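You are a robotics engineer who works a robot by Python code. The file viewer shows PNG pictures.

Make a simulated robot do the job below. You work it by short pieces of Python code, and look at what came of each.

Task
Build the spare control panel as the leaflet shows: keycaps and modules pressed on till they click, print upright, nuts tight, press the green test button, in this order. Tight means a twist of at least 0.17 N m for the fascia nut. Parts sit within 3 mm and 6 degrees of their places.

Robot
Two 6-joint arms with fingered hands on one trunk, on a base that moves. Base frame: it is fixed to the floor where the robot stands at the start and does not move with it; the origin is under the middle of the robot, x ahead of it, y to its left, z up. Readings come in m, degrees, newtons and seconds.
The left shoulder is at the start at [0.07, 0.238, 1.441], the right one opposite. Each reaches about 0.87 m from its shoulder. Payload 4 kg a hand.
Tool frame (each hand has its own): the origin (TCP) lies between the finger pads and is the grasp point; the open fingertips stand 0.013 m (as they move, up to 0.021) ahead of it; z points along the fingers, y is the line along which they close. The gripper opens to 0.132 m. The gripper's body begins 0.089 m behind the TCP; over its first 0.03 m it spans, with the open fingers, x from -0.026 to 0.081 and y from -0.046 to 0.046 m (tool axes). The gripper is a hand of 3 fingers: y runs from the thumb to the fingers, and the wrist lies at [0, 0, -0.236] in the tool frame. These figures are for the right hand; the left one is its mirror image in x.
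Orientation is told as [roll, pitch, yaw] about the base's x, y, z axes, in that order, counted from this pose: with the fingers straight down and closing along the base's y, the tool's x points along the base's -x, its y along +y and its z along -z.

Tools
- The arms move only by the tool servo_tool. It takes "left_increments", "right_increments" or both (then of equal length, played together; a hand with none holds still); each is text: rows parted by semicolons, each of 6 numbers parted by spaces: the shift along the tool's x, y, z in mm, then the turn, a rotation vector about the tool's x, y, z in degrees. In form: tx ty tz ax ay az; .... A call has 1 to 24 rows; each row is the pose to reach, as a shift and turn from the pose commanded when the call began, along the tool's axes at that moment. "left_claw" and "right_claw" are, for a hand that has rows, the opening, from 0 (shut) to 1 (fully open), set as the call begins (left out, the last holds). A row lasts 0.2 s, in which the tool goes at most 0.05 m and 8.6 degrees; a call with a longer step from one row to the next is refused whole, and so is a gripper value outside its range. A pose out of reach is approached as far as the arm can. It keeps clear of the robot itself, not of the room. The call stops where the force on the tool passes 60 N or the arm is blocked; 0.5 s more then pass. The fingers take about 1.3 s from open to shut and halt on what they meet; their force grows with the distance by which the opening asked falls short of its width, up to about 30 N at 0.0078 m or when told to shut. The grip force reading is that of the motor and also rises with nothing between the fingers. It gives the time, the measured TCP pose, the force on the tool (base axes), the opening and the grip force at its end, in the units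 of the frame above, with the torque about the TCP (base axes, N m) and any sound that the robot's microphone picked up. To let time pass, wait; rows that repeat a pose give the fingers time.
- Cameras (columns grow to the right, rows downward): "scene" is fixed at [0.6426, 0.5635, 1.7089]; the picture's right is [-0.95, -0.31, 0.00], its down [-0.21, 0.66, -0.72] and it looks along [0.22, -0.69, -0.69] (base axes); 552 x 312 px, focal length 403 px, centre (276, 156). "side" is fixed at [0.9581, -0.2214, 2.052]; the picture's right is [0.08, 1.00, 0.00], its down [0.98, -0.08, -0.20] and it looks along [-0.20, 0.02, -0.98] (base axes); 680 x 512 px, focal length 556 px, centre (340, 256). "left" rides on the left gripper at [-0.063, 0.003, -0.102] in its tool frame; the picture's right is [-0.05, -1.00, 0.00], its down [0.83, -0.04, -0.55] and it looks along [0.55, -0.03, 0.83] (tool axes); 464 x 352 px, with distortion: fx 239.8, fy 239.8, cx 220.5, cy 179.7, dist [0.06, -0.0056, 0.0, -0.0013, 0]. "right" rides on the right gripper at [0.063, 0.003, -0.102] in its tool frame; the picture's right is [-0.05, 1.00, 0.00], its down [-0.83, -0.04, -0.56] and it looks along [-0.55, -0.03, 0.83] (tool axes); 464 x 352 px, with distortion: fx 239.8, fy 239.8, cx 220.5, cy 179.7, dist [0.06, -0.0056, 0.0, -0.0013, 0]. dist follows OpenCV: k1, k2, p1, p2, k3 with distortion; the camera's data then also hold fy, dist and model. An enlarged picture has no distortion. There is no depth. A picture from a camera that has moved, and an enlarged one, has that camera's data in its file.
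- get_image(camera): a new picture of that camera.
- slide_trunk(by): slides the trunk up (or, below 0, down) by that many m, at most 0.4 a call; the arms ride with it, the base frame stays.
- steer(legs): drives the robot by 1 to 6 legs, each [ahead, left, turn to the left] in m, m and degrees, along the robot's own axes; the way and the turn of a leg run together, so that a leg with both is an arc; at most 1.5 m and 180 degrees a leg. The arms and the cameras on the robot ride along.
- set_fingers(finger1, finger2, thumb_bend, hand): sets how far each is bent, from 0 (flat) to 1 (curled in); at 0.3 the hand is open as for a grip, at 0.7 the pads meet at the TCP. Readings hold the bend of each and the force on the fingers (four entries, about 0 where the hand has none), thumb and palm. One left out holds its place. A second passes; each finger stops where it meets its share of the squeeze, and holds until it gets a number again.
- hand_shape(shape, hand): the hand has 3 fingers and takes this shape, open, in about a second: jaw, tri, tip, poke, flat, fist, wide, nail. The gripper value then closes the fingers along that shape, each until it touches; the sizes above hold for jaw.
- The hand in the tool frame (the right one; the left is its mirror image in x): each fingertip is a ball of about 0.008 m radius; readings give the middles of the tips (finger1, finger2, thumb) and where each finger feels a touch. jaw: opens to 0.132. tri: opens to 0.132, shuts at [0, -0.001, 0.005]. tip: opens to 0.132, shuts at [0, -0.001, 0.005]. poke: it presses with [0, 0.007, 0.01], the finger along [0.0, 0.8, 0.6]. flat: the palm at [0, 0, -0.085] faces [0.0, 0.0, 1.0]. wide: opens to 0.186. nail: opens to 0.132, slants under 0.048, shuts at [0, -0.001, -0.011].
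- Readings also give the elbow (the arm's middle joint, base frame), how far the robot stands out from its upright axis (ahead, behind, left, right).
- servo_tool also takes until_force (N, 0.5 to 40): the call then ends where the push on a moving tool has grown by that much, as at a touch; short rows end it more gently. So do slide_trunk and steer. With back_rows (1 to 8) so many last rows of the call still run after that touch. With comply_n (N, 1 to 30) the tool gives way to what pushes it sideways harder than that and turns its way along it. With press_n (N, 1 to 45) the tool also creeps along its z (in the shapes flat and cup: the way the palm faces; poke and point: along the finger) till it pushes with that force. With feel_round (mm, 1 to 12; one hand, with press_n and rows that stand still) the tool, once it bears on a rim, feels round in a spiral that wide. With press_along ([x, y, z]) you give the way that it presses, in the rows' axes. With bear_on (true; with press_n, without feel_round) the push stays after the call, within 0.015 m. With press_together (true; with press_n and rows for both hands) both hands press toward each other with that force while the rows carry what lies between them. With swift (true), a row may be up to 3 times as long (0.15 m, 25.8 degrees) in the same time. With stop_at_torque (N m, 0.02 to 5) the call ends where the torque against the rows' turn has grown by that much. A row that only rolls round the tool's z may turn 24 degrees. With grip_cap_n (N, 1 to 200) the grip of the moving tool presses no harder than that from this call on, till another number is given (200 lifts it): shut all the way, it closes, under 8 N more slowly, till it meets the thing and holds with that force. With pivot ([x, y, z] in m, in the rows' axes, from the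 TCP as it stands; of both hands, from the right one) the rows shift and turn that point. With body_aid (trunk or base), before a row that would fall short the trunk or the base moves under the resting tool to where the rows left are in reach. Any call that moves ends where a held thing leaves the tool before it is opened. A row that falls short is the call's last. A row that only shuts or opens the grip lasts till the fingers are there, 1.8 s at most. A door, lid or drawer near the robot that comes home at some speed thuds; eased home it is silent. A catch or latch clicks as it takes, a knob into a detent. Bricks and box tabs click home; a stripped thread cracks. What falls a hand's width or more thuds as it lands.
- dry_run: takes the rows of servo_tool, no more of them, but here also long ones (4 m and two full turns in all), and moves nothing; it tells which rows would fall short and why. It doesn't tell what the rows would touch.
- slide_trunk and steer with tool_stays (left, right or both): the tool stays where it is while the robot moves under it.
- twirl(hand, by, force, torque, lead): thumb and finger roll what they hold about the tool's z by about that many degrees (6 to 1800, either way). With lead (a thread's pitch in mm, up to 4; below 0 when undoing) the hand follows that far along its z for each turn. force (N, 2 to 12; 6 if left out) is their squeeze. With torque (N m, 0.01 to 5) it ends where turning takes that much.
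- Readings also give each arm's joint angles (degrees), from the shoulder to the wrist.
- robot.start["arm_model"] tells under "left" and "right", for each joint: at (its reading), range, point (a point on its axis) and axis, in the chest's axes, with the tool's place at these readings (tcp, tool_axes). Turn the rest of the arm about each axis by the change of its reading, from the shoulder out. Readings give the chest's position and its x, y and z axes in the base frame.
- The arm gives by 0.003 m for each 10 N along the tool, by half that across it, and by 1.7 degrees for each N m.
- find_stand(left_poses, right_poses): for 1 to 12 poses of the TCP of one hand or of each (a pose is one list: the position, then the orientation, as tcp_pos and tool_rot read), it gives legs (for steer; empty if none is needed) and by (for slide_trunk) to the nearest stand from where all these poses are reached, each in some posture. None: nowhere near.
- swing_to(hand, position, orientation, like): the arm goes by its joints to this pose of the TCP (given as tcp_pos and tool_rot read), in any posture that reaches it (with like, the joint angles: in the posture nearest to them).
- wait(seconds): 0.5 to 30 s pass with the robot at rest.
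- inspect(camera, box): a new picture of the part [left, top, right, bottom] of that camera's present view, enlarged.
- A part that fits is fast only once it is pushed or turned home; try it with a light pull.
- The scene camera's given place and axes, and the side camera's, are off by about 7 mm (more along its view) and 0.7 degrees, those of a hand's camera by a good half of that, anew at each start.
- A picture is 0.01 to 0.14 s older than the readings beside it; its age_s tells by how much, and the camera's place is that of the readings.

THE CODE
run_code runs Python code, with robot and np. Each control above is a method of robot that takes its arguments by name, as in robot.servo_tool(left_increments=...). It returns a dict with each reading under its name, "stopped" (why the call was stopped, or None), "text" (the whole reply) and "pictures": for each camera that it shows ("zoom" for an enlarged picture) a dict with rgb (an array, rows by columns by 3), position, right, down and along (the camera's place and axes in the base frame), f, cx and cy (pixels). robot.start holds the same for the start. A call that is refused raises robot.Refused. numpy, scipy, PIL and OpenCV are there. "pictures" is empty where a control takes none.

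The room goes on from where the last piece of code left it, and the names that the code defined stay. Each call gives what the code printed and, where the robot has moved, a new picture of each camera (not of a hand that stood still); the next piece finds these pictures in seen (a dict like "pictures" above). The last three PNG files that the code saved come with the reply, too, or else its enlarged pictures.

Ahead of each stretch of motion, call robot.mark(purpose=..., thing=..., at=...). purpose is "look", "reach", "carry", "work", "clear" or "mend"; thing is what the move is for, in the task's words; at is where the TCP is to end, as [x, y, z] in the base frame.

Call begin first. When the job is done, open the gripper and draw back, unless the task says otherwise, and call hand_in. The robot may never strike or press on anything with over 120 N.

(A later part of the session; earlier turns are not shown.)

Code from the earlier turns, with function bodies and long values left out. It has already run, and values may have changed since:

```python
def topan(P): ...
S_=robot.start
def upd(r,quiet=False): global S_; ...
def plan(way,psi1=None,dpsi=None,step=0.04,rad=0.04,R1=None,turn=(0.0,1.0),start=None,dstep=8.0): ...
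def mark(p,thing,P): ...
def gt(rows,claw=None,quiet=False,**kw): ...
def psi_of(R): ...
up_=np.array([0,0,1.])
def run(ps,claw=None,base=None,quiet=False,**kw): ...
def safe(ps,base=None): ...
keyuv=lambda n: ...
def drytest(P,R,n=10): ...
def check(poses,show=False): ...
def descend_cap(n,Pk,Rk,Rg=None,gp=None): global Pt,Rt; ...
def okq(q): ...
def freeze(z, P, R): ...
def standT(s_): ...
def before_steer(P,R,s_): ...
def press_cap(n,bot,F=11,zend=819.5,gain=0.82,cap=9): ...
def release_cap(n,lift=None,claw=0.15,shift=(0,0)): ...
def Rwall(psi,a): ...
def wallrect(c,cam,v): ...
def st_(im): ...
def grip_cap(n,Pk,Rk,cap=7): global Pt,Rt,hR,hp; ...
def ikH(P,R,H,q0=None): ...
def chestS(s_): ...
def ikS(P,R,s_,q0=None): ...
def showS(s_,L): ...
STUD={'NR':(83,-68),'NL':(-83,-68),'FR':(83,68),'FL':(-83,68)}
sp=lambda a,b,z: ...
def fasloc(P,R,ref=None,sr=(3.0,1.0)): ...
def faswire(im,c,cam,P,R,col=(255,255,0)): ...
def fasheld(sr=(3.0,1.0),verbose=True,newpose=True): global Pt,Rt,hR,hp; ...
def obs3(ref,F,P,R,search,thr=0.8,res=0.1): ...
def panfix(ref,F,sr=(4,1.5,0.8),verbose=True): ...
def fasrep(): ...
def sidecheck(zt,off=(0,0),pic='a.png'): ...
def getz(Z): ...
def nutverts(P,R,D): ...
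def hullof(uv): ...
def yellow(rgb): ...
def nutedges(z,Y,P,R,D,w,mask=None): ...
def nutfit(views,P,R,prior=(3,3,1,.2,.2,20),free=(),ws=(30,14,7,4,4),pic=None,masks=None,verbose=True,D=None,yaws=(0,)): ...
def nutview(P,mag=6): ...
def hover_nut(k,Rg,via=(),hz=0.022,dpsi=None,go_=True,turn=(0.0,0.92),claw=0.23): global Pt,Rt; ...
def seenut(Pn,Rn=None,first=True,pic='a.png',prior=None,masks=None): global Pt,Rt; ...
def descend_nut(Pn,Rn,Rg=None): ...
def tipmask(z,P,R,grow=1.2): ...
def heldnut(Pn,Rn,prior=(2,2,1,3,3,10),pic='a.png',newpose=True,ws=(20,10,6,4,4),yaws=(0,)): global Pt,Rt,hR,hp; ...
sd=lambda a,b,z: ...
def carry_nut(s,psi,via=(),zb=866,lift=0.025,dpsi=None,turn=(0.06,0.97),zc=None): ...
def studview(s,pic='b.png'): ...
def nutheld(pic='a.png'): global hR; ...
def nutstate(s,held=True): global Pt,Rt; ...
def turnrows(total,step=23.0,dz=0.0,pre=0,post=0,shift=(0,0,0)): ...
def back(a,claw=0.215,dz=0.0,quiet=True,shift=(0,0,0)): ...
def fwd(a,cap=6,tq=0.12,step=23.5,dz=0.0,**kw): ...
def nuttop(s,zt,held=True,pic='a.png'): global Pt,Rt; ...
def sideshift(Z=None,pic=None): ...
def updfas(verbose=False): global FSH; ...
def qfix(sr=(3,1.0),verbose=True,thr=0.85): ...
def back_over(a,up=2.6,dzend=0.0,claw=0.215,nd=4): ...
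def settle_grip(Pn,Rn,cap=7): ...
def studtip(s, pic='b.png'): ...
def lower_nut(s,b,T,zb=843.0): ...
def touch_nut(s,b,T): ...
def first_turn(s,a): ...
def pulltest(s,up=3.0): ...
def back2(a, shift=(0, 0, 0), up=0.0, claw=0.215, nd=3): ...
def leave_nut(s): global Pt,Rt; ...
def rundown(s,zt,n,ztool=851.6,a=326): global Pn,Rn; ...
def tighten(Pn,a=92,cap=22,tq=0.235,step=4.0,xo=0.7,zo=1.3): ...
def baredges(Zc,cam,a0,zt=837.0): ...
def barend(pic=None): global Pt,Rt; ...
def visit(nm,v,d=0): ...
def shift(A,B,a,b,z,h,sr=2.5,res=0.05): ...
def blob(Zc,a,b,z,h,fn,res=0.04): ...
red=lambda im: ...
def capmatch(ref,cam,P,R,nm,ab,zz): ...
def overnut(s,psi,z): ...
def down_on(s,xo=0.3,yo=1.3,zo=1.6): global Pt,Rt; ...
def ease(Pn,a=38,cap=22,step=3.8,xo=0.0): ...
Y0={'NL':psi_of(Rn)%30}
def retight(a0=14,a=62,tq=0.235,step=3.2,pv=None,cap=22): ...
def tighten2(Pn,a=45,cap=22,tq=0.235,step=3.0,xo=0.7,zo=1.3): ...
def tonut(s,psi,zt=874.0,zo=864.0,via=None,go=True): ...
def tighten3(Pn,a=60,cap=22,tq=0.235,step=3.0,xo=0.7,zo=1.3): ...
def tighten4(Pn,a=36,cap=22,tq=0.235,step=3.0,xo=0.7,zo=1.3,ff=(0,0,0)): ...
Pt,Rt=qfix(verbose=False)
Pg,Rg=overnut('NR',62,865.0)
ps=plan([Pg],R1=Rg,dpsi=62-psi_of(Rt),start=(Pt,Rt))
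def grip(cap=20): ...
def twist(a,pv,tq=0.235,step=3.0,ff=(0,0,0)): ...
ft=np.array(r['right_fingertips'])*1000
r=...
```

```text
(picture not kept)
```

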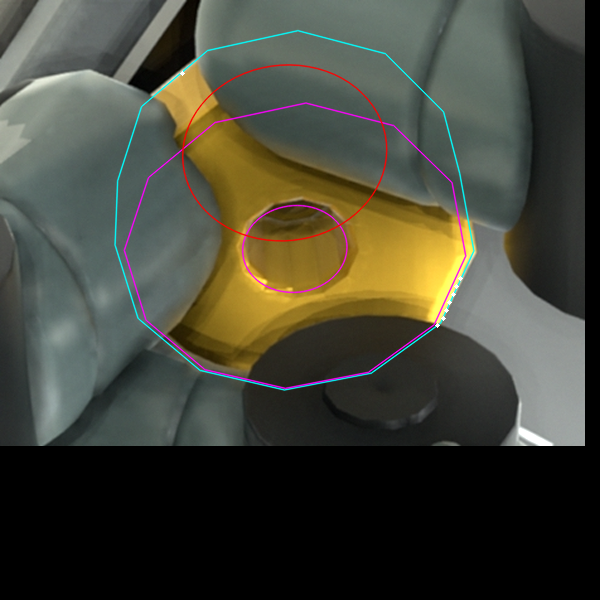

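```python
mark('mend','fascia nut',Pt+up_*0.018)
r=gt([(0,0,0),(0,0,0),(0,0,-2),(0,0,-5),(0,0,-9),(0,0,-14),(0,0,-18)],claw=0.0,grip_cap_n=3,until_force=15)
print(r.get('heard'),r['right_finger forces'],r['right_fingertips'],r['chest position'],r['chest axes'])
Pt,Rt=qfix(verbose=False); print(np.round(topan(Pt)*1000,1),psi_of(Rt), np.round(Rt.T@(sd(*STUD['NR'],847.6)-Pt)*1000,1))
```

```text
t 717.8 stop stopped in row 7 (right hand): the held thing left the tool; the commanded pose is now the measured one | pan [ 86.5 -65.4 865.3] rpy [0.2, 0.1] psi 35.0 F [-0.2, -0.6, -0.5] T [0.0, 0.01, 0.03] w 0.0001 gf 2.9 q [-44.8, 10.7, 0.0, 126.0, 7.8, -80.5, -44.0] H 1.4261
   extra {"right joints allow a turn about the tool's z of": [210.0, -120.0], 'stopped in row 7 (right hand)': 'the held thing left the tool; the commanded pose is now the measured one'}
None [0.1, 0.1, 0.0, 0.0, 0.0, 0.0] [[0.0121, 0.0051, 0.0035], [-0.0116, 0.0009, 0.0028], [0.0003, -0.0062, 0.0031]] [0.2894, -0.2722, 1.4261] [[0.683, 0.7304, -0.0016], [-0.7304, 0.683, 0.0], [0.0011, 0.0012, 1.0]]
[ 83.5 -66.8 864.8] 34.950546560357225 [ 0.9  1.4 17.2]
at 718 s; pictures: scene, right, side, z.png
```

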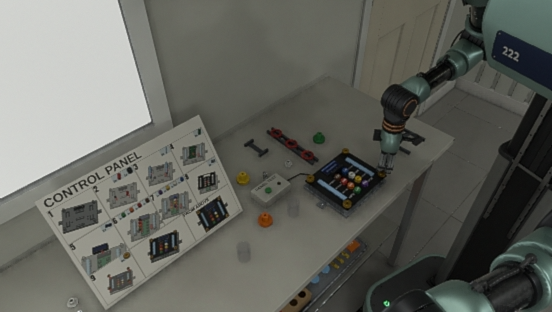

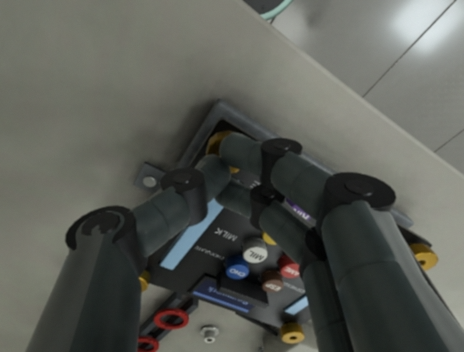

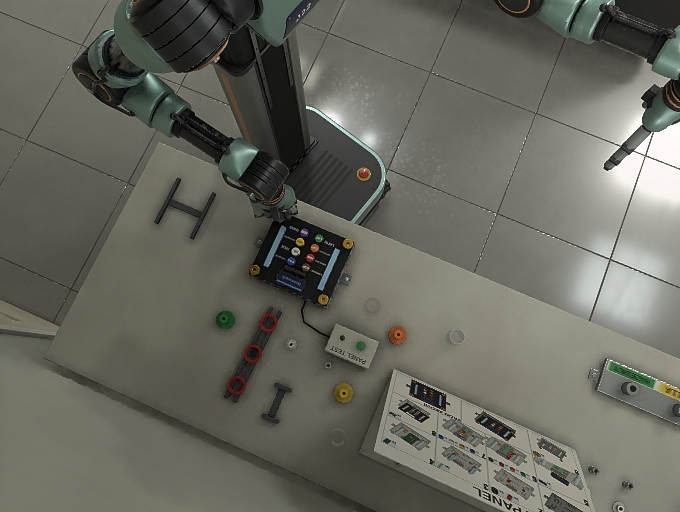

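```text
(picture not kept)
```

```python
Pg,Rg=overnut('NR',80,863.0)
ps=plan([Pg],R1=Rg,dpsi=80-psi_of(Rt),start=(Pt,Rt))
print(len(ps),safe(ps)); mark('mend','fascia nut',Pg)
r=run(ps,claw=0.215,grip_cap_n=6); print(r.get('heard'))
Pn,Rn=nuttop('NR',847.6)
print(np.round(topan(Pt)*1000,1),psi_of(Rt))
Pn,Rn=down_on('NR',xo=0.2,yo=1.4,zo=1.9)
print(np.round(topan(Pt)*1000,1),psi_of(Rt))
```

```text
rows 7 ik err 0.0001 qmin [-44.  10.   0. 125.   7. -81. -90.] qmax [-44.  10.   0. 125.   8. -81. -48.] qend [-44.  10.   0. 125.   7. -81. -90.]
7 True
t 719.6 stop None | pan [ 85.3 -66.2 863.4] rpy [0.0, -0.3] psi 80.3 F [-0.1, 0.1, 0.3] T [-0.02, -0.01, 0.04] w 0.0282 gf 0.1 q [-44.5, 10.1, 0.0, 125.6, 7.3, -80.5, -89.6] H 1.4261
   extra {"right joints allow a turn about the tool's z of": [260.0, -80.0]}
None
nut top z 847.78 off [ 0.11 -0.04] yaw 29.8 | tool z 863.28 nut in tool [ 0.41  1.31 15.5 ] n 21
[ 82.8 -67.  863.3] 80.30965942564694
t 720.7 stop None | pan [ 85.3 -68.  849.4] rpy [0.0, 0.0] psi 80.3 F [-0.7, -0.4, 0.0] T [0.0, -0.02, 0.0] w 0.0282 gf 0.1 q [-44.0, 9.1, 0.0, 122.8, 6.6, -78.4, -90.5] H 1.4261
   extra {"right joints allow a turn about the tool's z of": [260.0, -80.0]}
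None [0.0, 0.0, 0.1, 0.0, 0.1, 0.1]
nut top z 848.01 off [ 0.14 -0.1 ] yaw 29.3 | tool z 849.20 nut in tool [-0.72  0.53  1.19] n 22
[ 83.8 -68.  849.2] 80.21644435213807
at 721 s; pictures: scene, right, side, z.png, a.png
```

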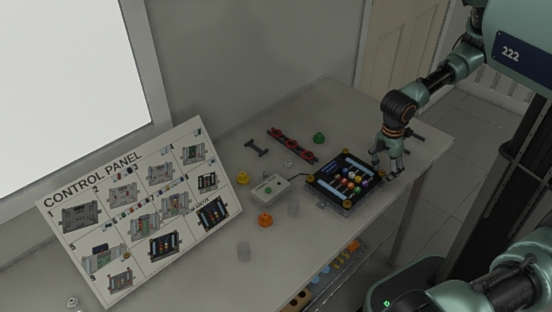

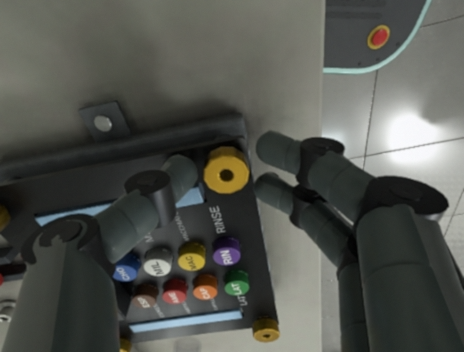

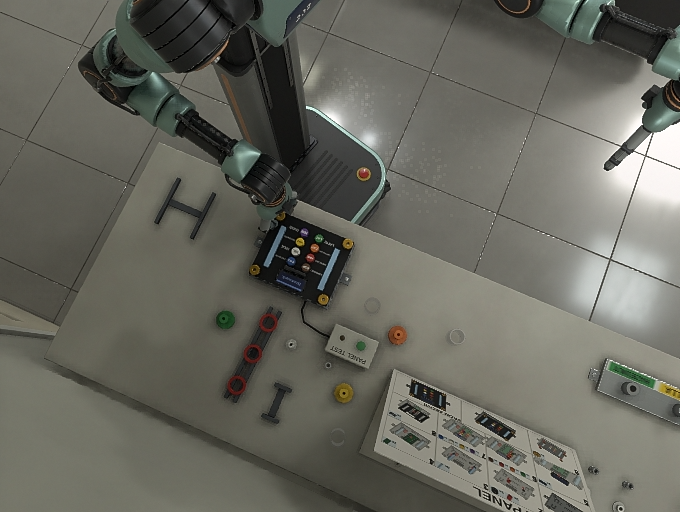

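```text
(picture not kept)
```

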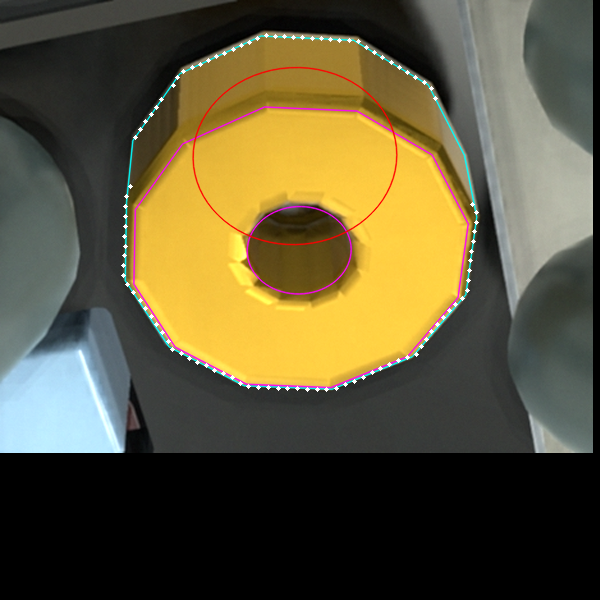

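```python
r=gt([(-1.0,-0.6,-0.3)]*3,claw=0,grip_cap_n=6,quiet=True)
print(r['t'],r['right_ft_force'],r['right_wrist_torque'],r['right_grip_width'],r['right_finger forces'],r['right_fingertips'],r.get('right_touch'),np.round(topan(r['right_tcp_pos'])*1000,1))
Pn,Rn=nuttop('NR',847.8)
ft=np.array(r['right_fingertips'])*1000
if abs(ft[0,1]-ft[1,1])<2.5 and min(r['right_finger forces'][:2])>1:
    r=twist(58,[0.0001,0.001,0],tq=0.1,step=7.25)
    Pn,Rn=nuttop('NR',847.8)
print(np.round(topan(Pt)*1000,1),psi_of(Rt))
```

```text
721.8 [0.6, -0.6, -0.3] [-0.02, -0.01, 0.02] 0.0144 [1.0, 0.9, 0.0, 0.0, 3.1, 0.1] [[0.0121, 0.0147, 0.0048], [-0.012, 0.014, 0.0052], [-0.0004, -0.0183, 0.0044]] [[0.0076, 0.0094, 0.0044], [-0.0059, 0.0098, 0.0051], [-0.0009, -0.0118, 0.0042]] [ 84.2 -66.8 849.7]
nut top z 847.77 off [ 0.19 -0.07] yaw 29.2 | tool z 849.92 nut in tool [1.3  0.82 2.15] n 19
[ 81.9 -67.4 849.9] 80.22429898040468
at 722 s; pictures: scene, right, side, z.png, a.png
```

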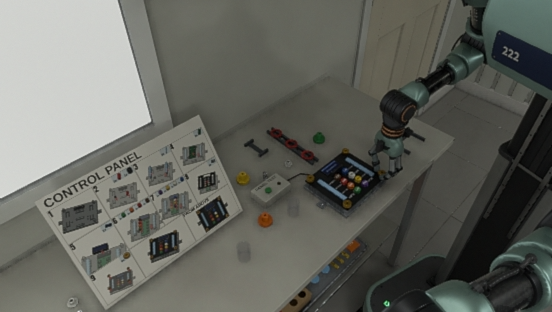

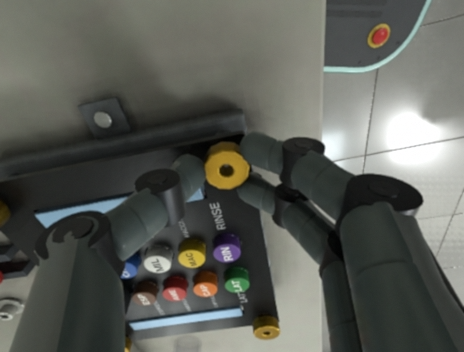

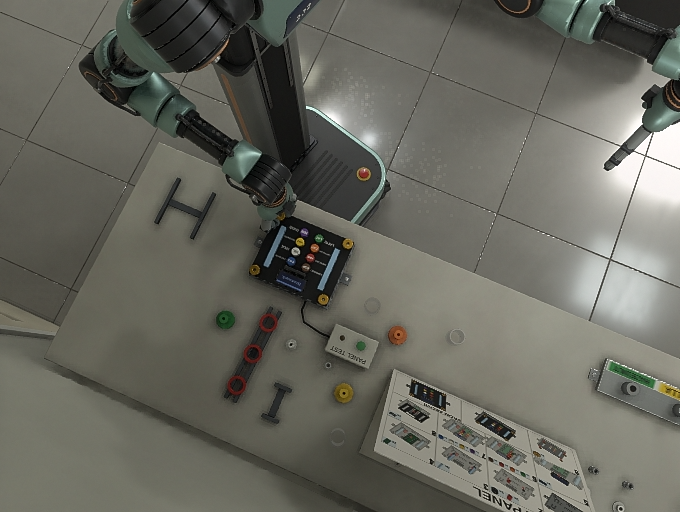

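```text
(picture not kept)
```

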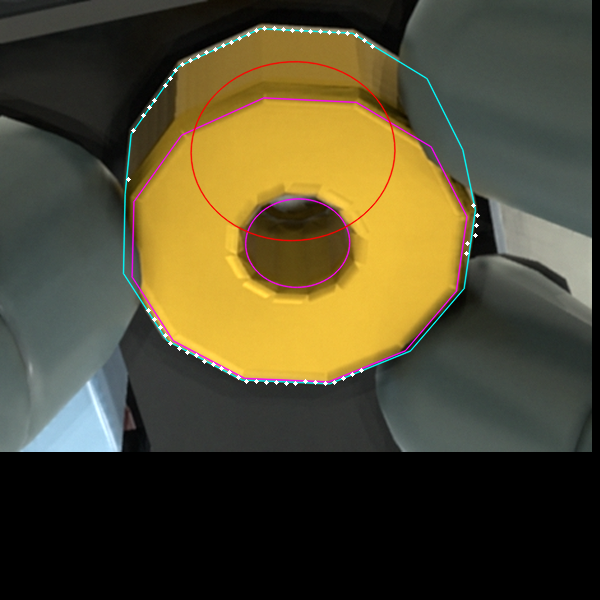

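```python
def twist(a,pv,tq=0.235,step=3.0,ff=(0,0,0),cap=None,pre=0):
    n=min(24-pre,int(round(abs(a)/step))); rows=[(0,0,0,0,0,0)]*pre+[(*(np.array(ff)*abs(a)*(i+1)/n),0,0,a*(i+1)/n) for i in range(n)]
    kw=dict(grip_cap_n=cap,claw=0) if cap else {}
    q0=S_['right_joint angles'][6]; r=gt(rows,pivot=[float(x) for x in pv],stop_at_torque=tq,quiet=True,**kw)
    print('twist t %.1f turned %.1f F'%(r['t'],r['right_joint angles'][6]-q0),r['right_ft_force'],'T',r['right_wrist_torque'],'w',r['right_grip_width'],'gf',r['right_finger_force'],r['right_finger forces'],r['right_fingertips'],r.get('heard'),r['stopped'],np.round(topan(r['right_tcp_pos'])*1000,1)); return r
r=twist(56,[0.0008,0.001,0],tq=0.1,step=5.6,cap=7.5,ff=(0,0,0.012))
Pn,Rn=nuttop('NR',847.8)
print(np.round(topan(Pt)*1000,1),psi_of(Rt))
```

```text
twist t 723.5 turned 26.9 F [-0.3, -0.5, -0.1] T [0.02, 0.06, 0.1] w 0.0141 gf 7.7 [6.2, 4.5, 0.0, 0.0, 6.7, 0.0] [[0.0126, 0.0131, 0.0044], [-0.0124, 0.0154, 0.0049], [0.0, -0.0155, 0.0038]] None stopped in row 6 (right hand): the torque grew by the amount asked; the commanded pose is now the measured one [ 86.4 -65.5 850.1]
nut top z 847.95 off [ 0.04 -0.31] yaw 29.2 | tool z 849.85 nut in tool [-0.38  2.76  1.89] n 31
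[ 84.8 -66.7 849.8] 53.48057782292801
at 724 s; pictures: scene, right, side, z.png, a.png
```

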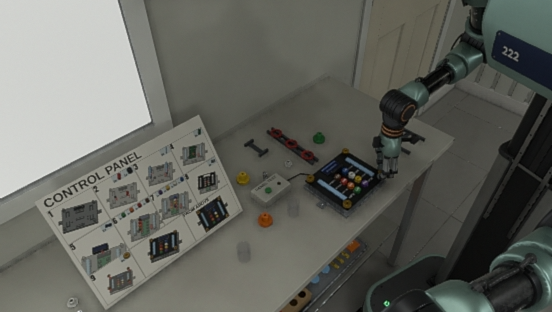

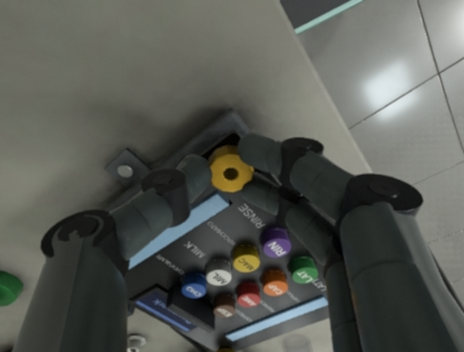

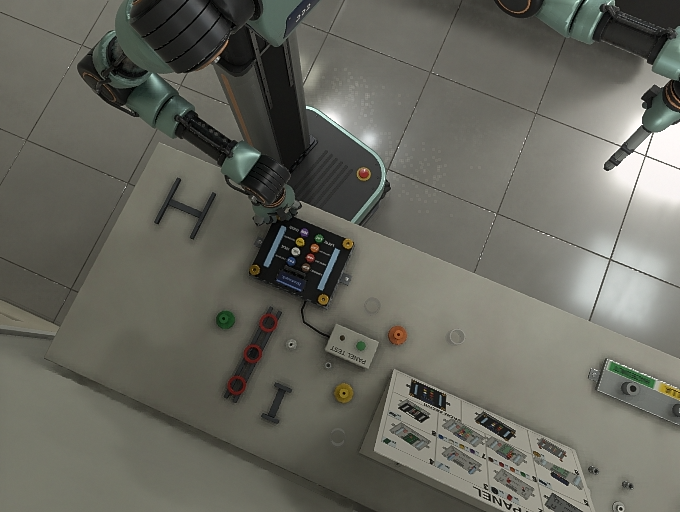

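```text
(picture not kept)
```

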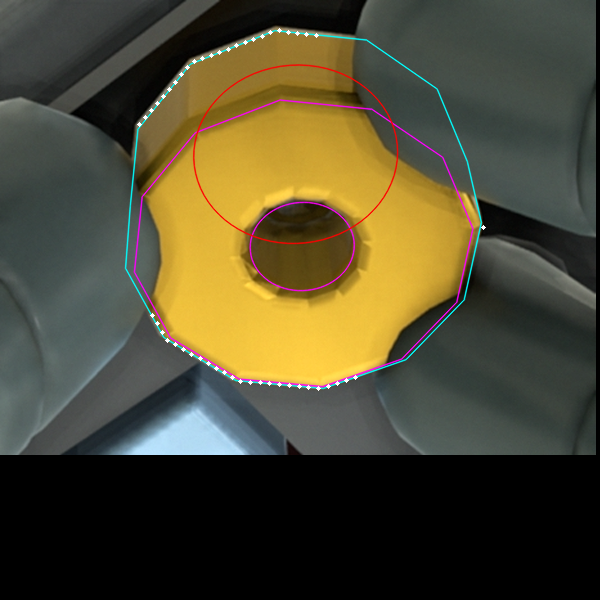

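```python
def squeeze(cap,sh=(0,0,0),n=2):
    r=gt([sh]*n,claw=0,grip_cap_n=cap,quiet=True)
    print('sq t',r['t'],'F',r['right_ft_force'],'T',r['right_wrist_torque'],r['right_grip_width'],r['right_finger forces'],r['right_fingertips'],np.round(topan(r['right_tcp_pos'])*1000,1)); return r
r=squeeze(13,(-0.6,0.5,0.3),3)
ft=np.array(r['right_fingertips'])*1000
if abs(ft[0,1]-ft[1,1])<3.5 and min(r['right_finger forces'][:2])>3:
    r=squeeze(18,(0,0,0),3)
Pn,Rn=nuttop('NR',847.8)
print(np.round(topan(Pt)*1000,1),psi_of(Rt))
```

```text
sq t 724.2 F [-1.4, -0.6, -0.7] T [-0.04, 0.03, 0.08] 0.0145 [9.1, 7.3, 0.0, 0.0, 12.1, 0.0] [[0.0118, 0.0128, 0.0045], [-0.0118, 0.0142, 0.0049], [-0.0001, -0.0141, 0.0029]] [ 86.2 -65.4 849.6]
sq t 724.9 F [-2.2, -1.6, 0.0] T [0.02, -0.02, 0.13] 0.0145 [11.7, 8.8, 0.0, 0.0, 15.6, 0.1] [[0.0123, 0.0129, 0.0042], [-0.0118, 0.0142, 0.0049], [-0.0001, -0.0141, 0.0029]] [ 86.7 -65.7 847.8]
nut top z 847.98 off [ 0.04 -0.32] yaw 29.3 | tool z 849.21 nut in tool [-0.21  2.64  1.22] n 30
[ 84.6 -66.7 849.2] 53.587970064750806
at 725 s; pictures: scene, side, z.png, a.png
```

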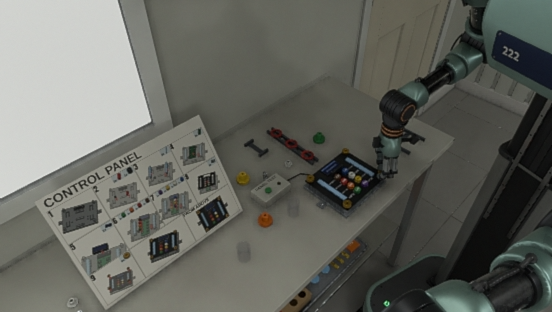

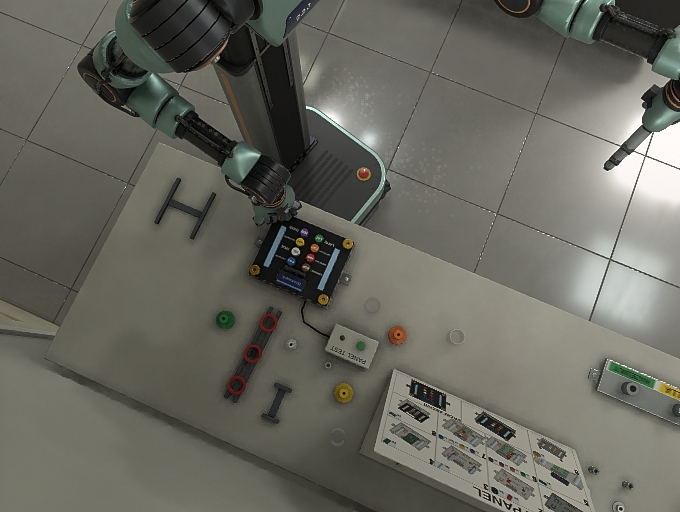

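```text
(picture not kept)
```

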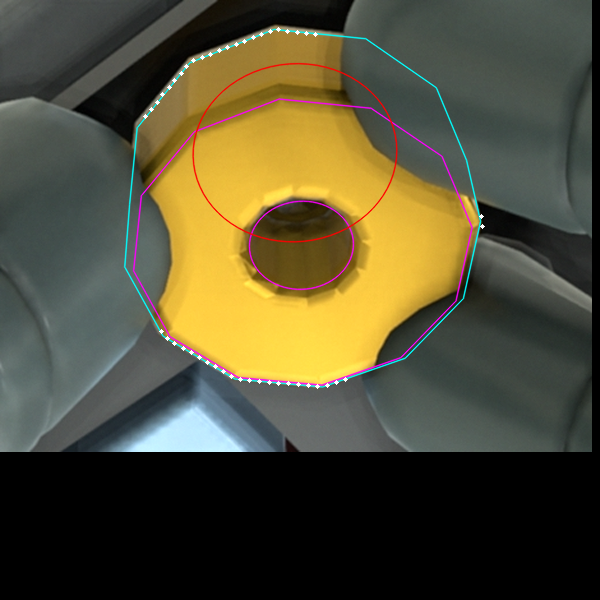

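```python
r=twist(24,[0.0,0.002,0],tq=0.14,step=2.4,cap=20,ff=(-0.03,0,0))
Pn,Rn=nuttop('NR',847.8)
print(np.round(topan(Pt)*1000,1),psi_of(Rt))
```

```text
twist t 727.8 turned 23.8 F [-10.1, 0.7, 0.8] T [0.06, 0.04, 0.17] w 0.0137 gf 20.3 [14.9, 13.7, 0.1, 0.1, 15.9, 0.0] [[0.0123, 0.0089, 0.0049], [-0.0127, 0.0165, 0.0054], [-0.0001, -0.0141, 0.0029]] None None [ 87.8 -69.1 847.7]
nut top z 847.67 off [-0.16 -0.16] yaw 29.9 | tool z 848.80 nut in tool [-2.83  2.14  1.08] n 19
[ 85.9 -69.9 848.8] 29.718619476627282
at 728 s; pictures: scene, right, side, z.png, a.png
```

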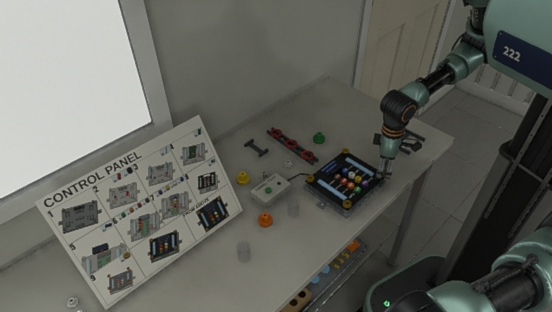

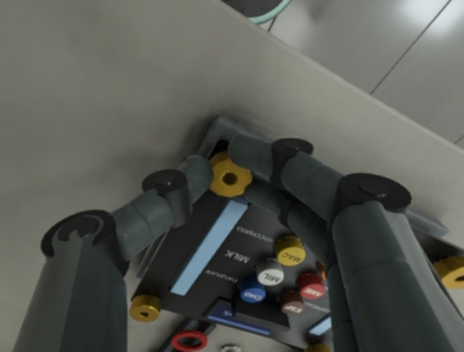

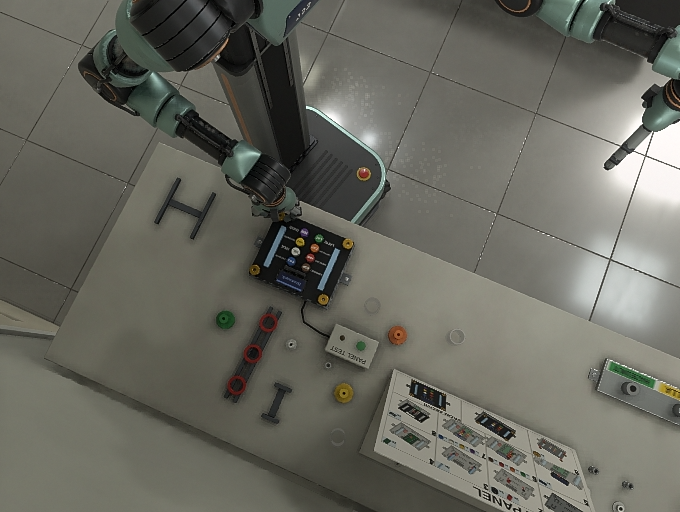

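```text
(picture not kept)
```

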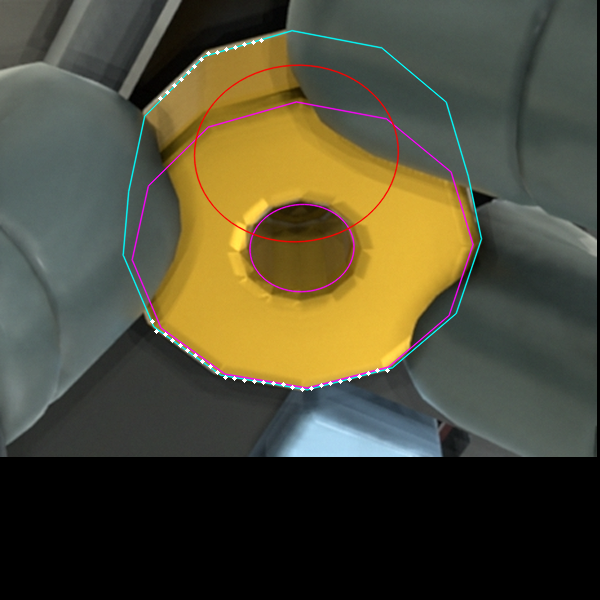

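```python
r=gt([(0,0,0,0,0,0),(0,0,0,0,0,-2),(-0.4,0,0,0,0,-10),(-0.6,0,0,0,0,-18)],claw=0.2,grip_cap_n=7,pivot=[0.0,0.002,0.0],quiet=True); print(r.get('heard'),r['right_finger forces'],r['right_ft_force'])
Pn,Rn=nuttop('NR',847.7)
print(np.round(topan(Pt)*1000,1),psi_of(Rt))
```

```text
None [0.0, 0.0, 0.1, 0.0, 0.0, 0.1] [0.5, 1.6, -0.4]
nut top z 847.81 off [-0.04 -0.17] yaw 29.2 | tool z 849.86 nut in tool [1.21 2.51 2.04] n 29
[ 83.6 -65.9 849.9] 47.22389570599361
at 731 s; pictures: scene, right, side, z.png, a.png
```

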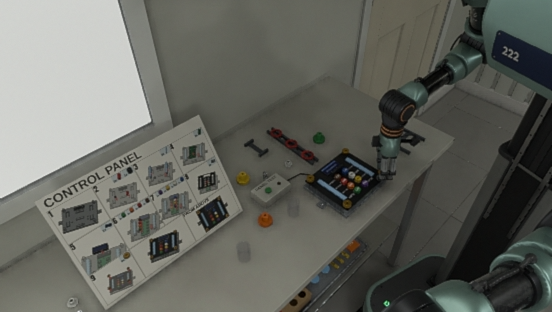

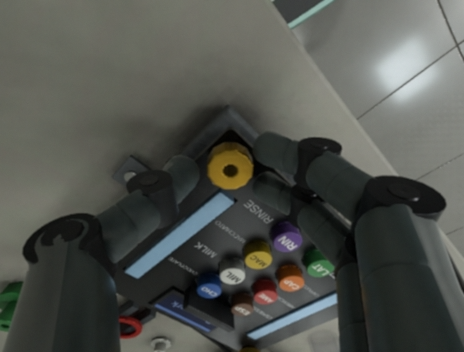

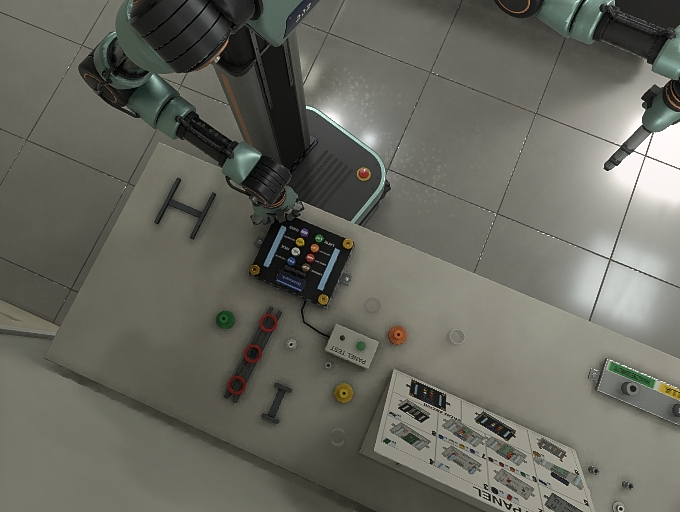

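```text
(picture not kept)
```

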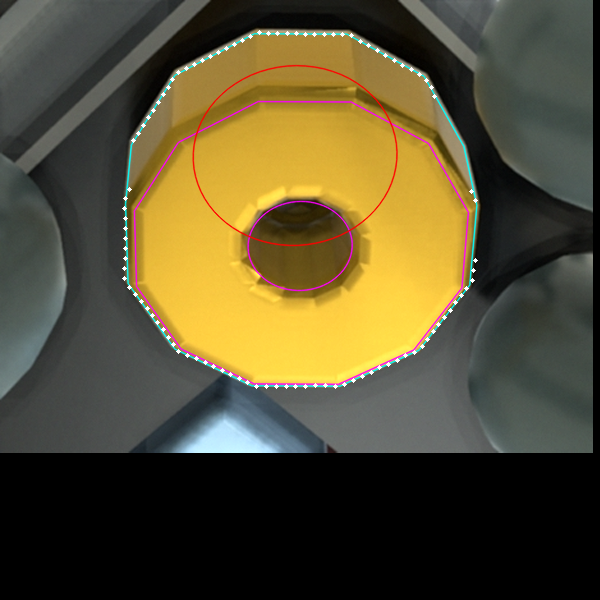

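```python
r=squeeze(6.5,(-0.2,0.7,0.6),3)
r=squeeze(13,(0,0,0),2)
ft=np.array(r['right_fingertips'])*1000; print('asym',ft[0,1]-ft[1,1])
if -0.5<ft[0,1]-ft[1,1]<4.0 and min(r['right_finger forces'][:2])>3:
    r=twist(12,[0.0013,0.0018,0],tq=0.235,step=3.0,cap=20,ff=(-0.05,0,0),pre=1)
    ft=np.array(r['right_fingertips'])*1000; print('asym',ft[0,1]-ft[1,1])
Pn,Rn=nuttop('NR',847.7)
print(np.round(topan(Pt)*1000,1),psi_of(Rt))
```

```text
sq t 732.6 F [2.3, -2.2, 0.2] T [0.0, -0.01, 0.02] 0.0156 [2.6, 2.4, 0.0, 0.0, 6.9, 0.0] [[0.0122, 0.0158, 0.0048], [-0.0115, 0.0126, 0.0048], [0.0003, -0.016, 0.0036]] [ 84.6 -65.4 848.9]
sq t 733.3 F [2.5, 0.1, 0.5] T [0.02, -0.04, -0.02] 0.0146 [6.5, 4.6, 0.0, 0.1, 10.8, 0.0] [[0.0122, 0.0158, 0.0048], [-0.0117, 0.0126, 0.0055], [0.0003, -0.016, 0.0036]] [ 84.3 -65.1 848.9]
asym 3.200000000000001
twist t 734.7 turned 11.6 F [3.7, -3.2, 0.3] T [0.01, 0.01, 0.13] w 0.014 gf 19.9 [14.5, 6.5, 0.0, 0.0, 21.2, 0.1] [[0.0122, 0.0158, 0.0048], [-0.0124, 0.0094, 0.004], [-0.0003, -0.0148, 0.0026]] None None [ 83.9 -64.3 848.4]
asym 6.4
nut top z 847.11 off [-0.26  0.12] yaw 29.2 | tool z 848.30 nut in tool [3.3  2.71 1.2 ] n 20
[ 82.8 -64.  848.3] 35.824693642078955
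at 735 s; pictures: scene, right, side, z.png, a.png
```

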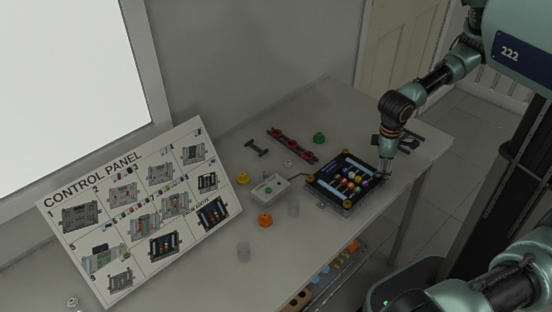

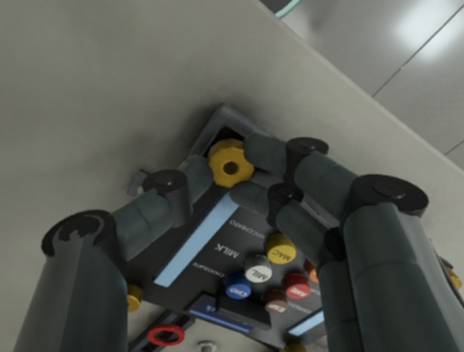

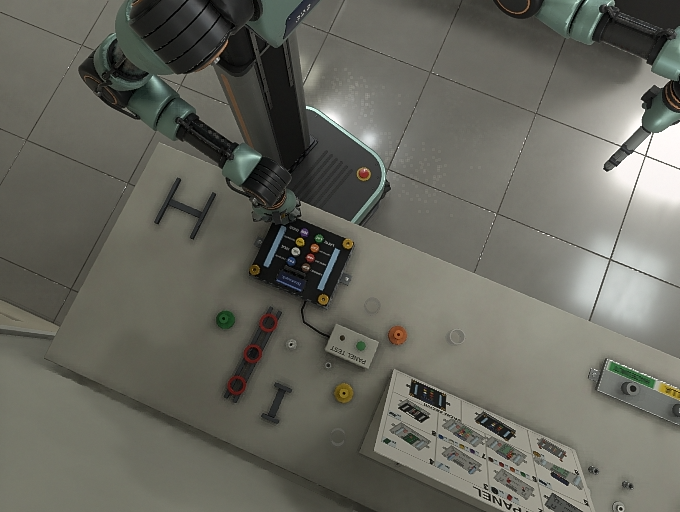

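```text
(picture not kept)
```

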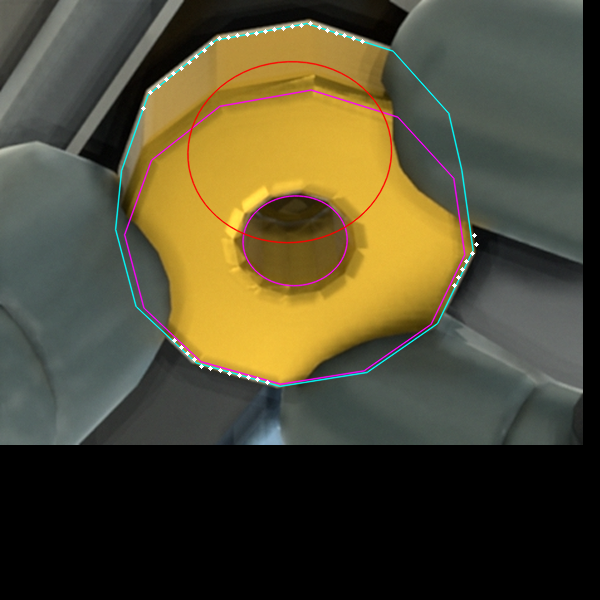

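```python
r=twist(16,[0.003,0.0025,0],tq=0.115,step=2.7,ff=(0.04,0,0))
Pn,Rn=nuttop('NR',847.7)
print(np.round(topan(Pt)*1000,1),psi_of(Rt))
def tnut(r=None):
    r=r or S_; rr=Pn-Pt; F=np.array(r['right_ft_force']); return r['right_wrist_torque'][2]-(rr[0]*F[1]-rr[1]*F[0])
print('T about the nut',tnut())
```

```text
twist t 736.6 turned 16.0 F [-0.9, -2.6, -0.9] T [0.02, -0.02, 0.19] w 0.0141 gf 19.3 [14.0, 10.6, 0.0, 0.1, 18.2, 0.1] [[0.012, 0.0141, 0.0037], [-0.0118, 0.0125, 0.0047], [0.0001, -0.014, 0.0034]] None None [ 86.3 -64.9 849.1]
nut top z 847.37 off [-0.1  -0.01] yaw 29.0 | tool z 849.09 nut in tool [1.12 2.55 1.7 ] n 13
[ 84.7 -66.4 849.1] 19.58850944603921
T about the nut 0.18562136861094605
at 737 s; pictures: scene, right, side, z.png, a.png
```

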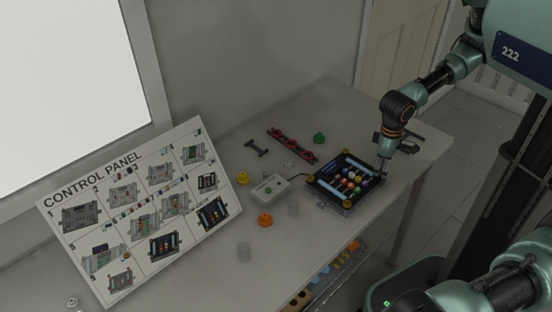

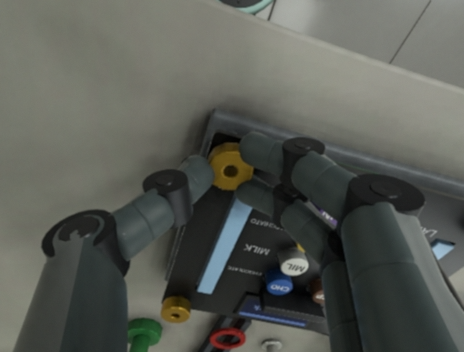

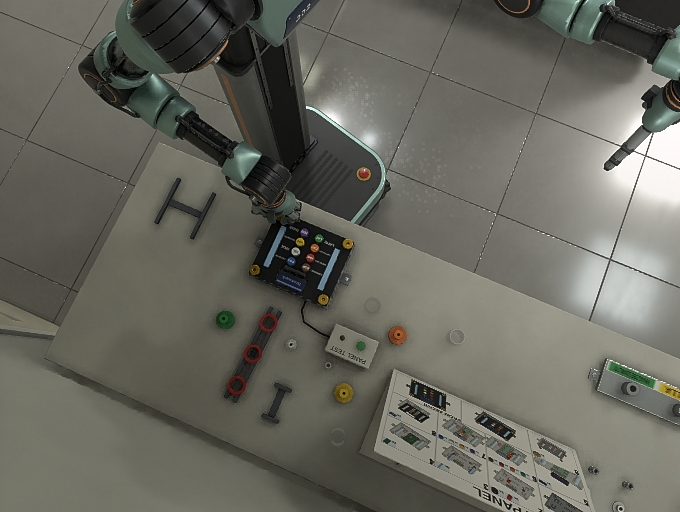

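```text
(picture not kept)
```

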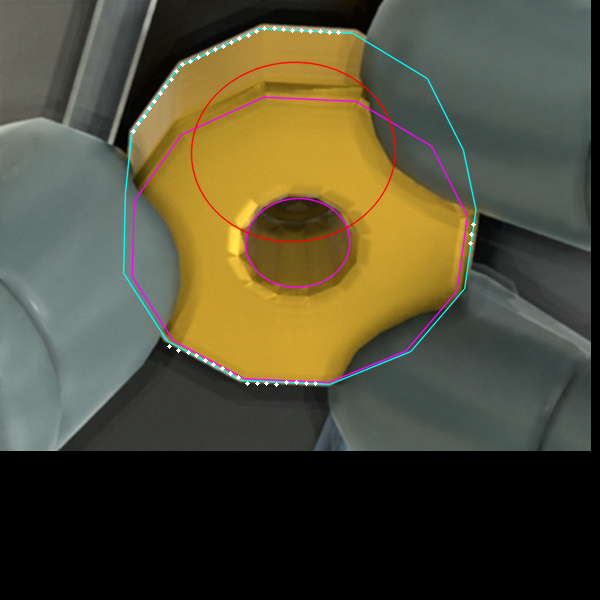

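```python
r=twist(10,[0.001,0.0025,0],tq=0.065,step=2.5,cap=25,ff=(0.0,0,0),pre=1)
Pn,Rn=nuttop('NR',847.7)
print(np.round(topan(Pt)*1000,1),psi_of(Rt),'T about the nut',tnut())
```

```text
twist t 737.9 turned 3.6 F [-0.1, -1.4, 0.4] T [0.02, -0.05, 0.13] w 0.0135 gf 24.9 [17.4, 13.5, 0.0, 0.0, 22.9, 0.1] [[0.0119, 0.0135, 0.0037], [-0.0118, 0.0123, 0.0048], [0.0001, -0.014, 0.0034]] None stopped in row 4 (right hand): the torque grew by the amount asked; the commanded pose is now the measured one [ 86.5 -66.  848.5]
nut top z 847.98 off [-0.13 -0.38] yaw 29.5 | tool z 849.12 nut in tool [1.   2.48 1.13] n 13
[ 84.8 -67.1 849.1] 15.890995244068364 T about the nut 0.12907118630225214
at 738 s; pictures: scene, right, side, z.png, a.png
```

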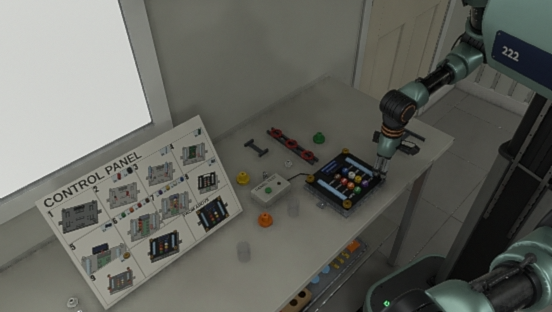

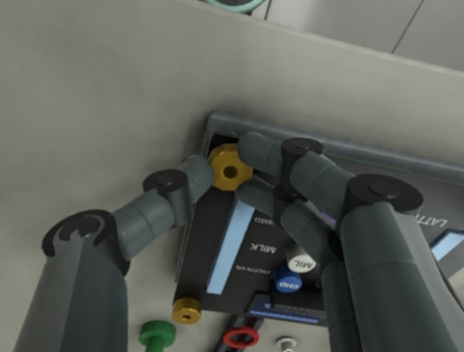

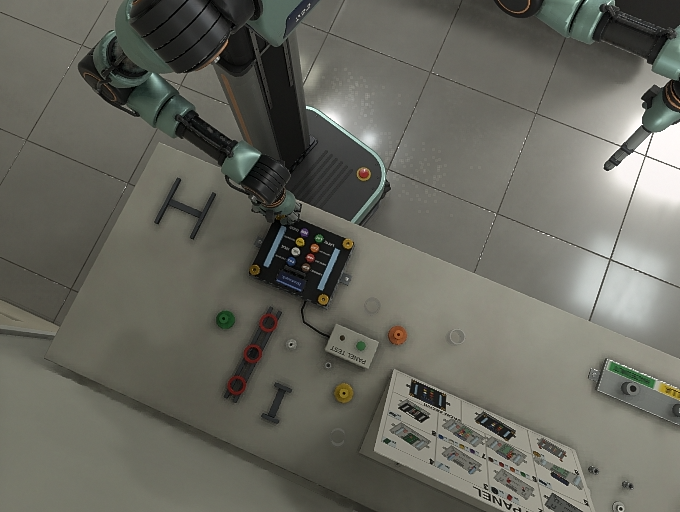

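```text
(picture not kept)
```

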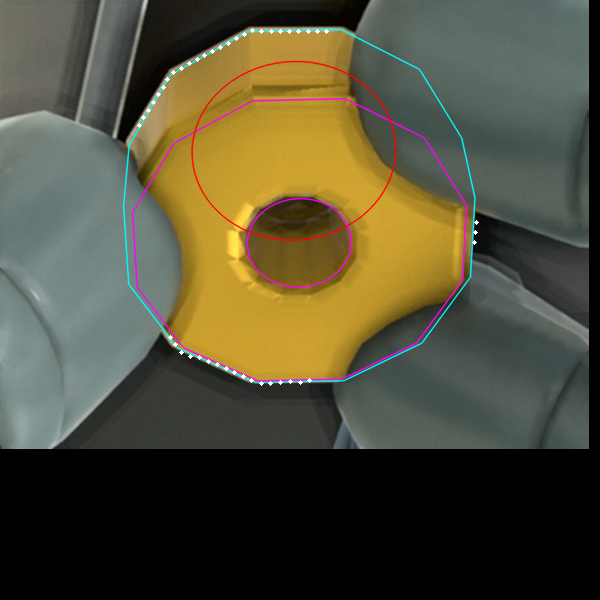

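```python
for i in range(3):
    r=upd(robot.wait(seconds=0.6),True); print(r['t'],r['right_ft_force'],r['right_wrist_torque'],r['right_finger forces'],r['left_wrist_torque'])
print(r['text'][:700])
```

```text
738.5 [-0.2, -1.7, 0.1] [0.01, -0.01, 0.1] [17.4, 13.9, 0.1, 0.0, 22.7, 0.1] [0.0, -0.01, 0.04]
739.1 [0.2, -1.0, -0.5] [0.02, -0.04, 0.13] [17.5, 13.9, 0.0, 0.1, 22.5, 0.0] [0.02, -0.01, -0.03]
739.7 [-0.1, -1.8, -0.6] [0.01, -0.03, 0.11] [17.5, 13.9, 0.0, 0.1, 22.6, 0.0] [0.0, -0.03, 0.01]
t: 739.7
left_tcp_pos: [0.5637, 0.3674, 1.0696]
left_tool_rot: [0.1, 0.1, 47.0]
left_ft_force: [0.5, 0.3, 0.8]
left_mean force: [0.03, 0.12, 0.09]
left_wrist_torque: [0.0, -0.03, 0.01]
left_grip_width: 0.1318
left_finger_force: 0.0
left_shape: jaw
left_bend: [0.3, 0.3, 0.3]
left_finger forces: [0.1, 0.1, 0.1, 0.0, 0.1, 0.1]
left_fingertips: [[-0.0114, 0.0749, 0.0047], [0.0125, 0.0747, 0.0046], [0.0001, -0.0748, 0.004]]
left_joint angles: [52.5, 0.0, 0.0, 52.5, -0.1, -105.0, 90.0]
left_elbow: [0.3481, 0.1353, 1.2536]
right_tcp_pos: [0.603, -0.3276, 0.8485]
right_tool_rot: [-0.3, 0.2, -11.9]
right_ft_force: [-0.1, -1.8, -0.6]
right_mean force: [0.42, -1.45, -0.08]
right_wrist_torque: [0.01, -0
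at 740 s; pictures: scene, side
```

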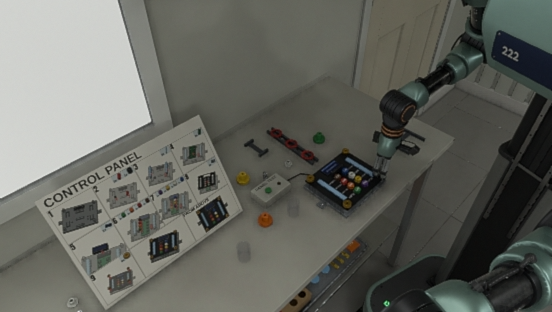

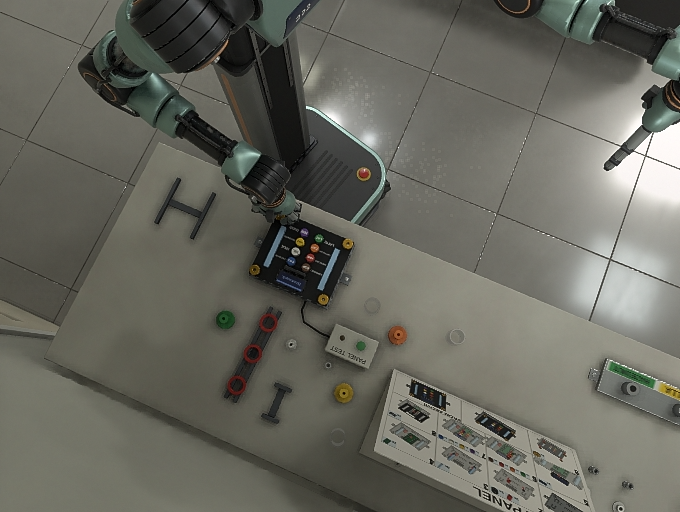

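```python
ps,Pg,ok=tonut('FR',-58)
if ok:
    mark('mend','fascia nut',Pg)
    r=run(ps,claw=0.215,grip_cap_n=7); print(r.get('heard'))
    Pn,Rn=nuttop('FR',847.5)
    print(np.round(topan(Pt)*1000,1),psi_of(Rt))
```

```text
[ 84.8 -67.1 849.1] 15.9
[ 84.8 -67.1 850.1] 15.9
[ 84.8 -67.1 856.1] 15.9
[ 84.8 -65.1 872. ] 15.4
[ 84.7 -51.6 874. ] 7.4
[ 84.5 -37.6 874. ] -0.5
[ 84.4 -23.7 874. ] -8.5
[ 84.3  -9.7 874. ] -16.5
[ 84.1   4.3 874. ] -24.5
[ 84.   18.3 874. ] -32.5
[ 83.9  32.2 874. ] -40.5
[ 83.7  46.2 874. ] -48.5
[ 83.6  60.2 873.9] -56.5
[ 83.5  66.5 864. ] -58.0
rows 14 ik err 0.0001 qmin [-44.   9.   0. 116.   7. -83. -26.] qmax [-43.  50.   0. 127.  37. -66.  64.] qend [-43.  48.   0. 116.  37. -66.  63.]
True
t 744.4 stop None | pan [ 87.6  66.  863.1] rpy [0.1, 0.1] psi -58.1 F [-0.7, 0.2, 0.2] T [-0.01, 0.0, 0.03] w 0.0287 gf 0.1 q [-44.6, 49.2, 0.0, 116.3, 36.3, -64.7, 64.6] H 1.4272
   extra {"right joints allow a turn about the tool's z of": [100.0, -230.0]}
None
nut top z 847.58 off [ 0.27 -0.05] yaw 27.9 | tool z 863.66 nut in tool [ 1.94  3.2  16.09] n 3
[ 86.5  65.9 863.7] -58.18625790641194
at 744 s; pictures: scene, right, side, z.png, a.png
```

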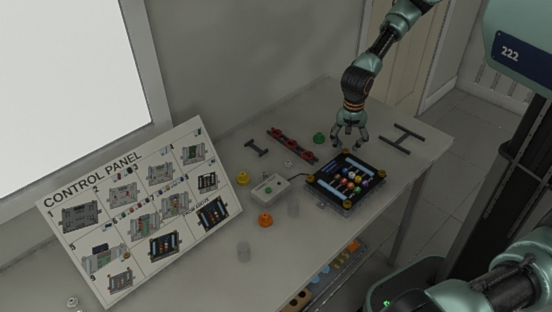

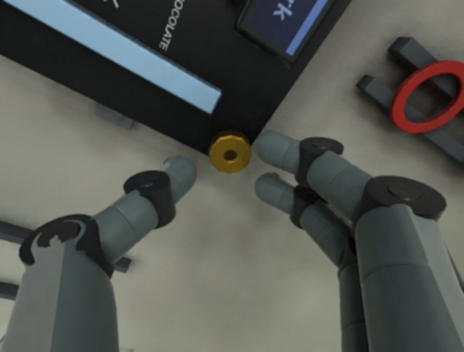

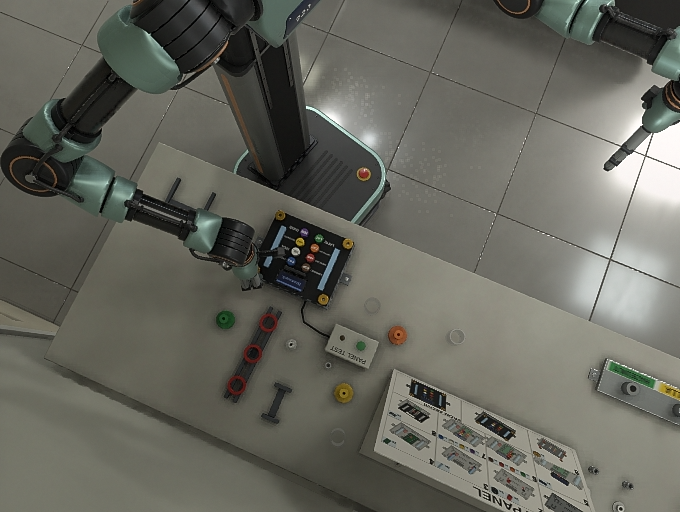

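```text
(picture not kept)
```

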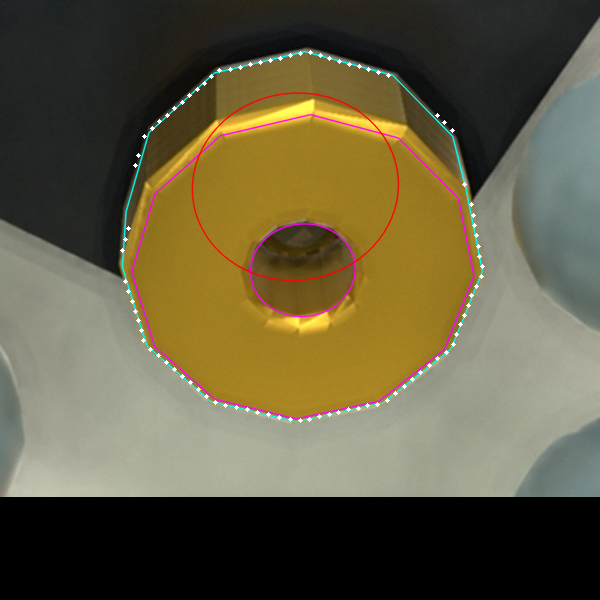

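```python
Pn,Rn=down_on('FR',xo=0.4,yo=1.6,zo=1.7)
Y0['FR']=psi_of(Rn)%30
print(np.round(topan(Pt)*1000,1),psi_of(Rt))
```

```text
t 745.6 stop None | pan [ 85.   66.5 849.3] rpy [0.1, 0.1] psi -58.1 F [0.6, 0.8, -0.4] T [0.01, -0.03, 0.0] w 0.0287 gf 0.1 q [-41.9, 44.6, 0.0, 113.2, 34.7, -65.8, 60.4] H 1.4272
   extra {"right joints allow a turn about the tool's z of": [110.0, -230.0]}
None [0.0, 0.0, 0.0, 0.1, 0.1, 0.0]
nut top z 847.51 off [0.3 0. ] yaw 27.9 | tool z 848.81 nut in tool [-0.38  0.94  1.3 ] n 5
[ 83.3  66.7 848.8] -58.139654212467676
at 746 s; pictures: scene, right, side, z.png, a.png
```

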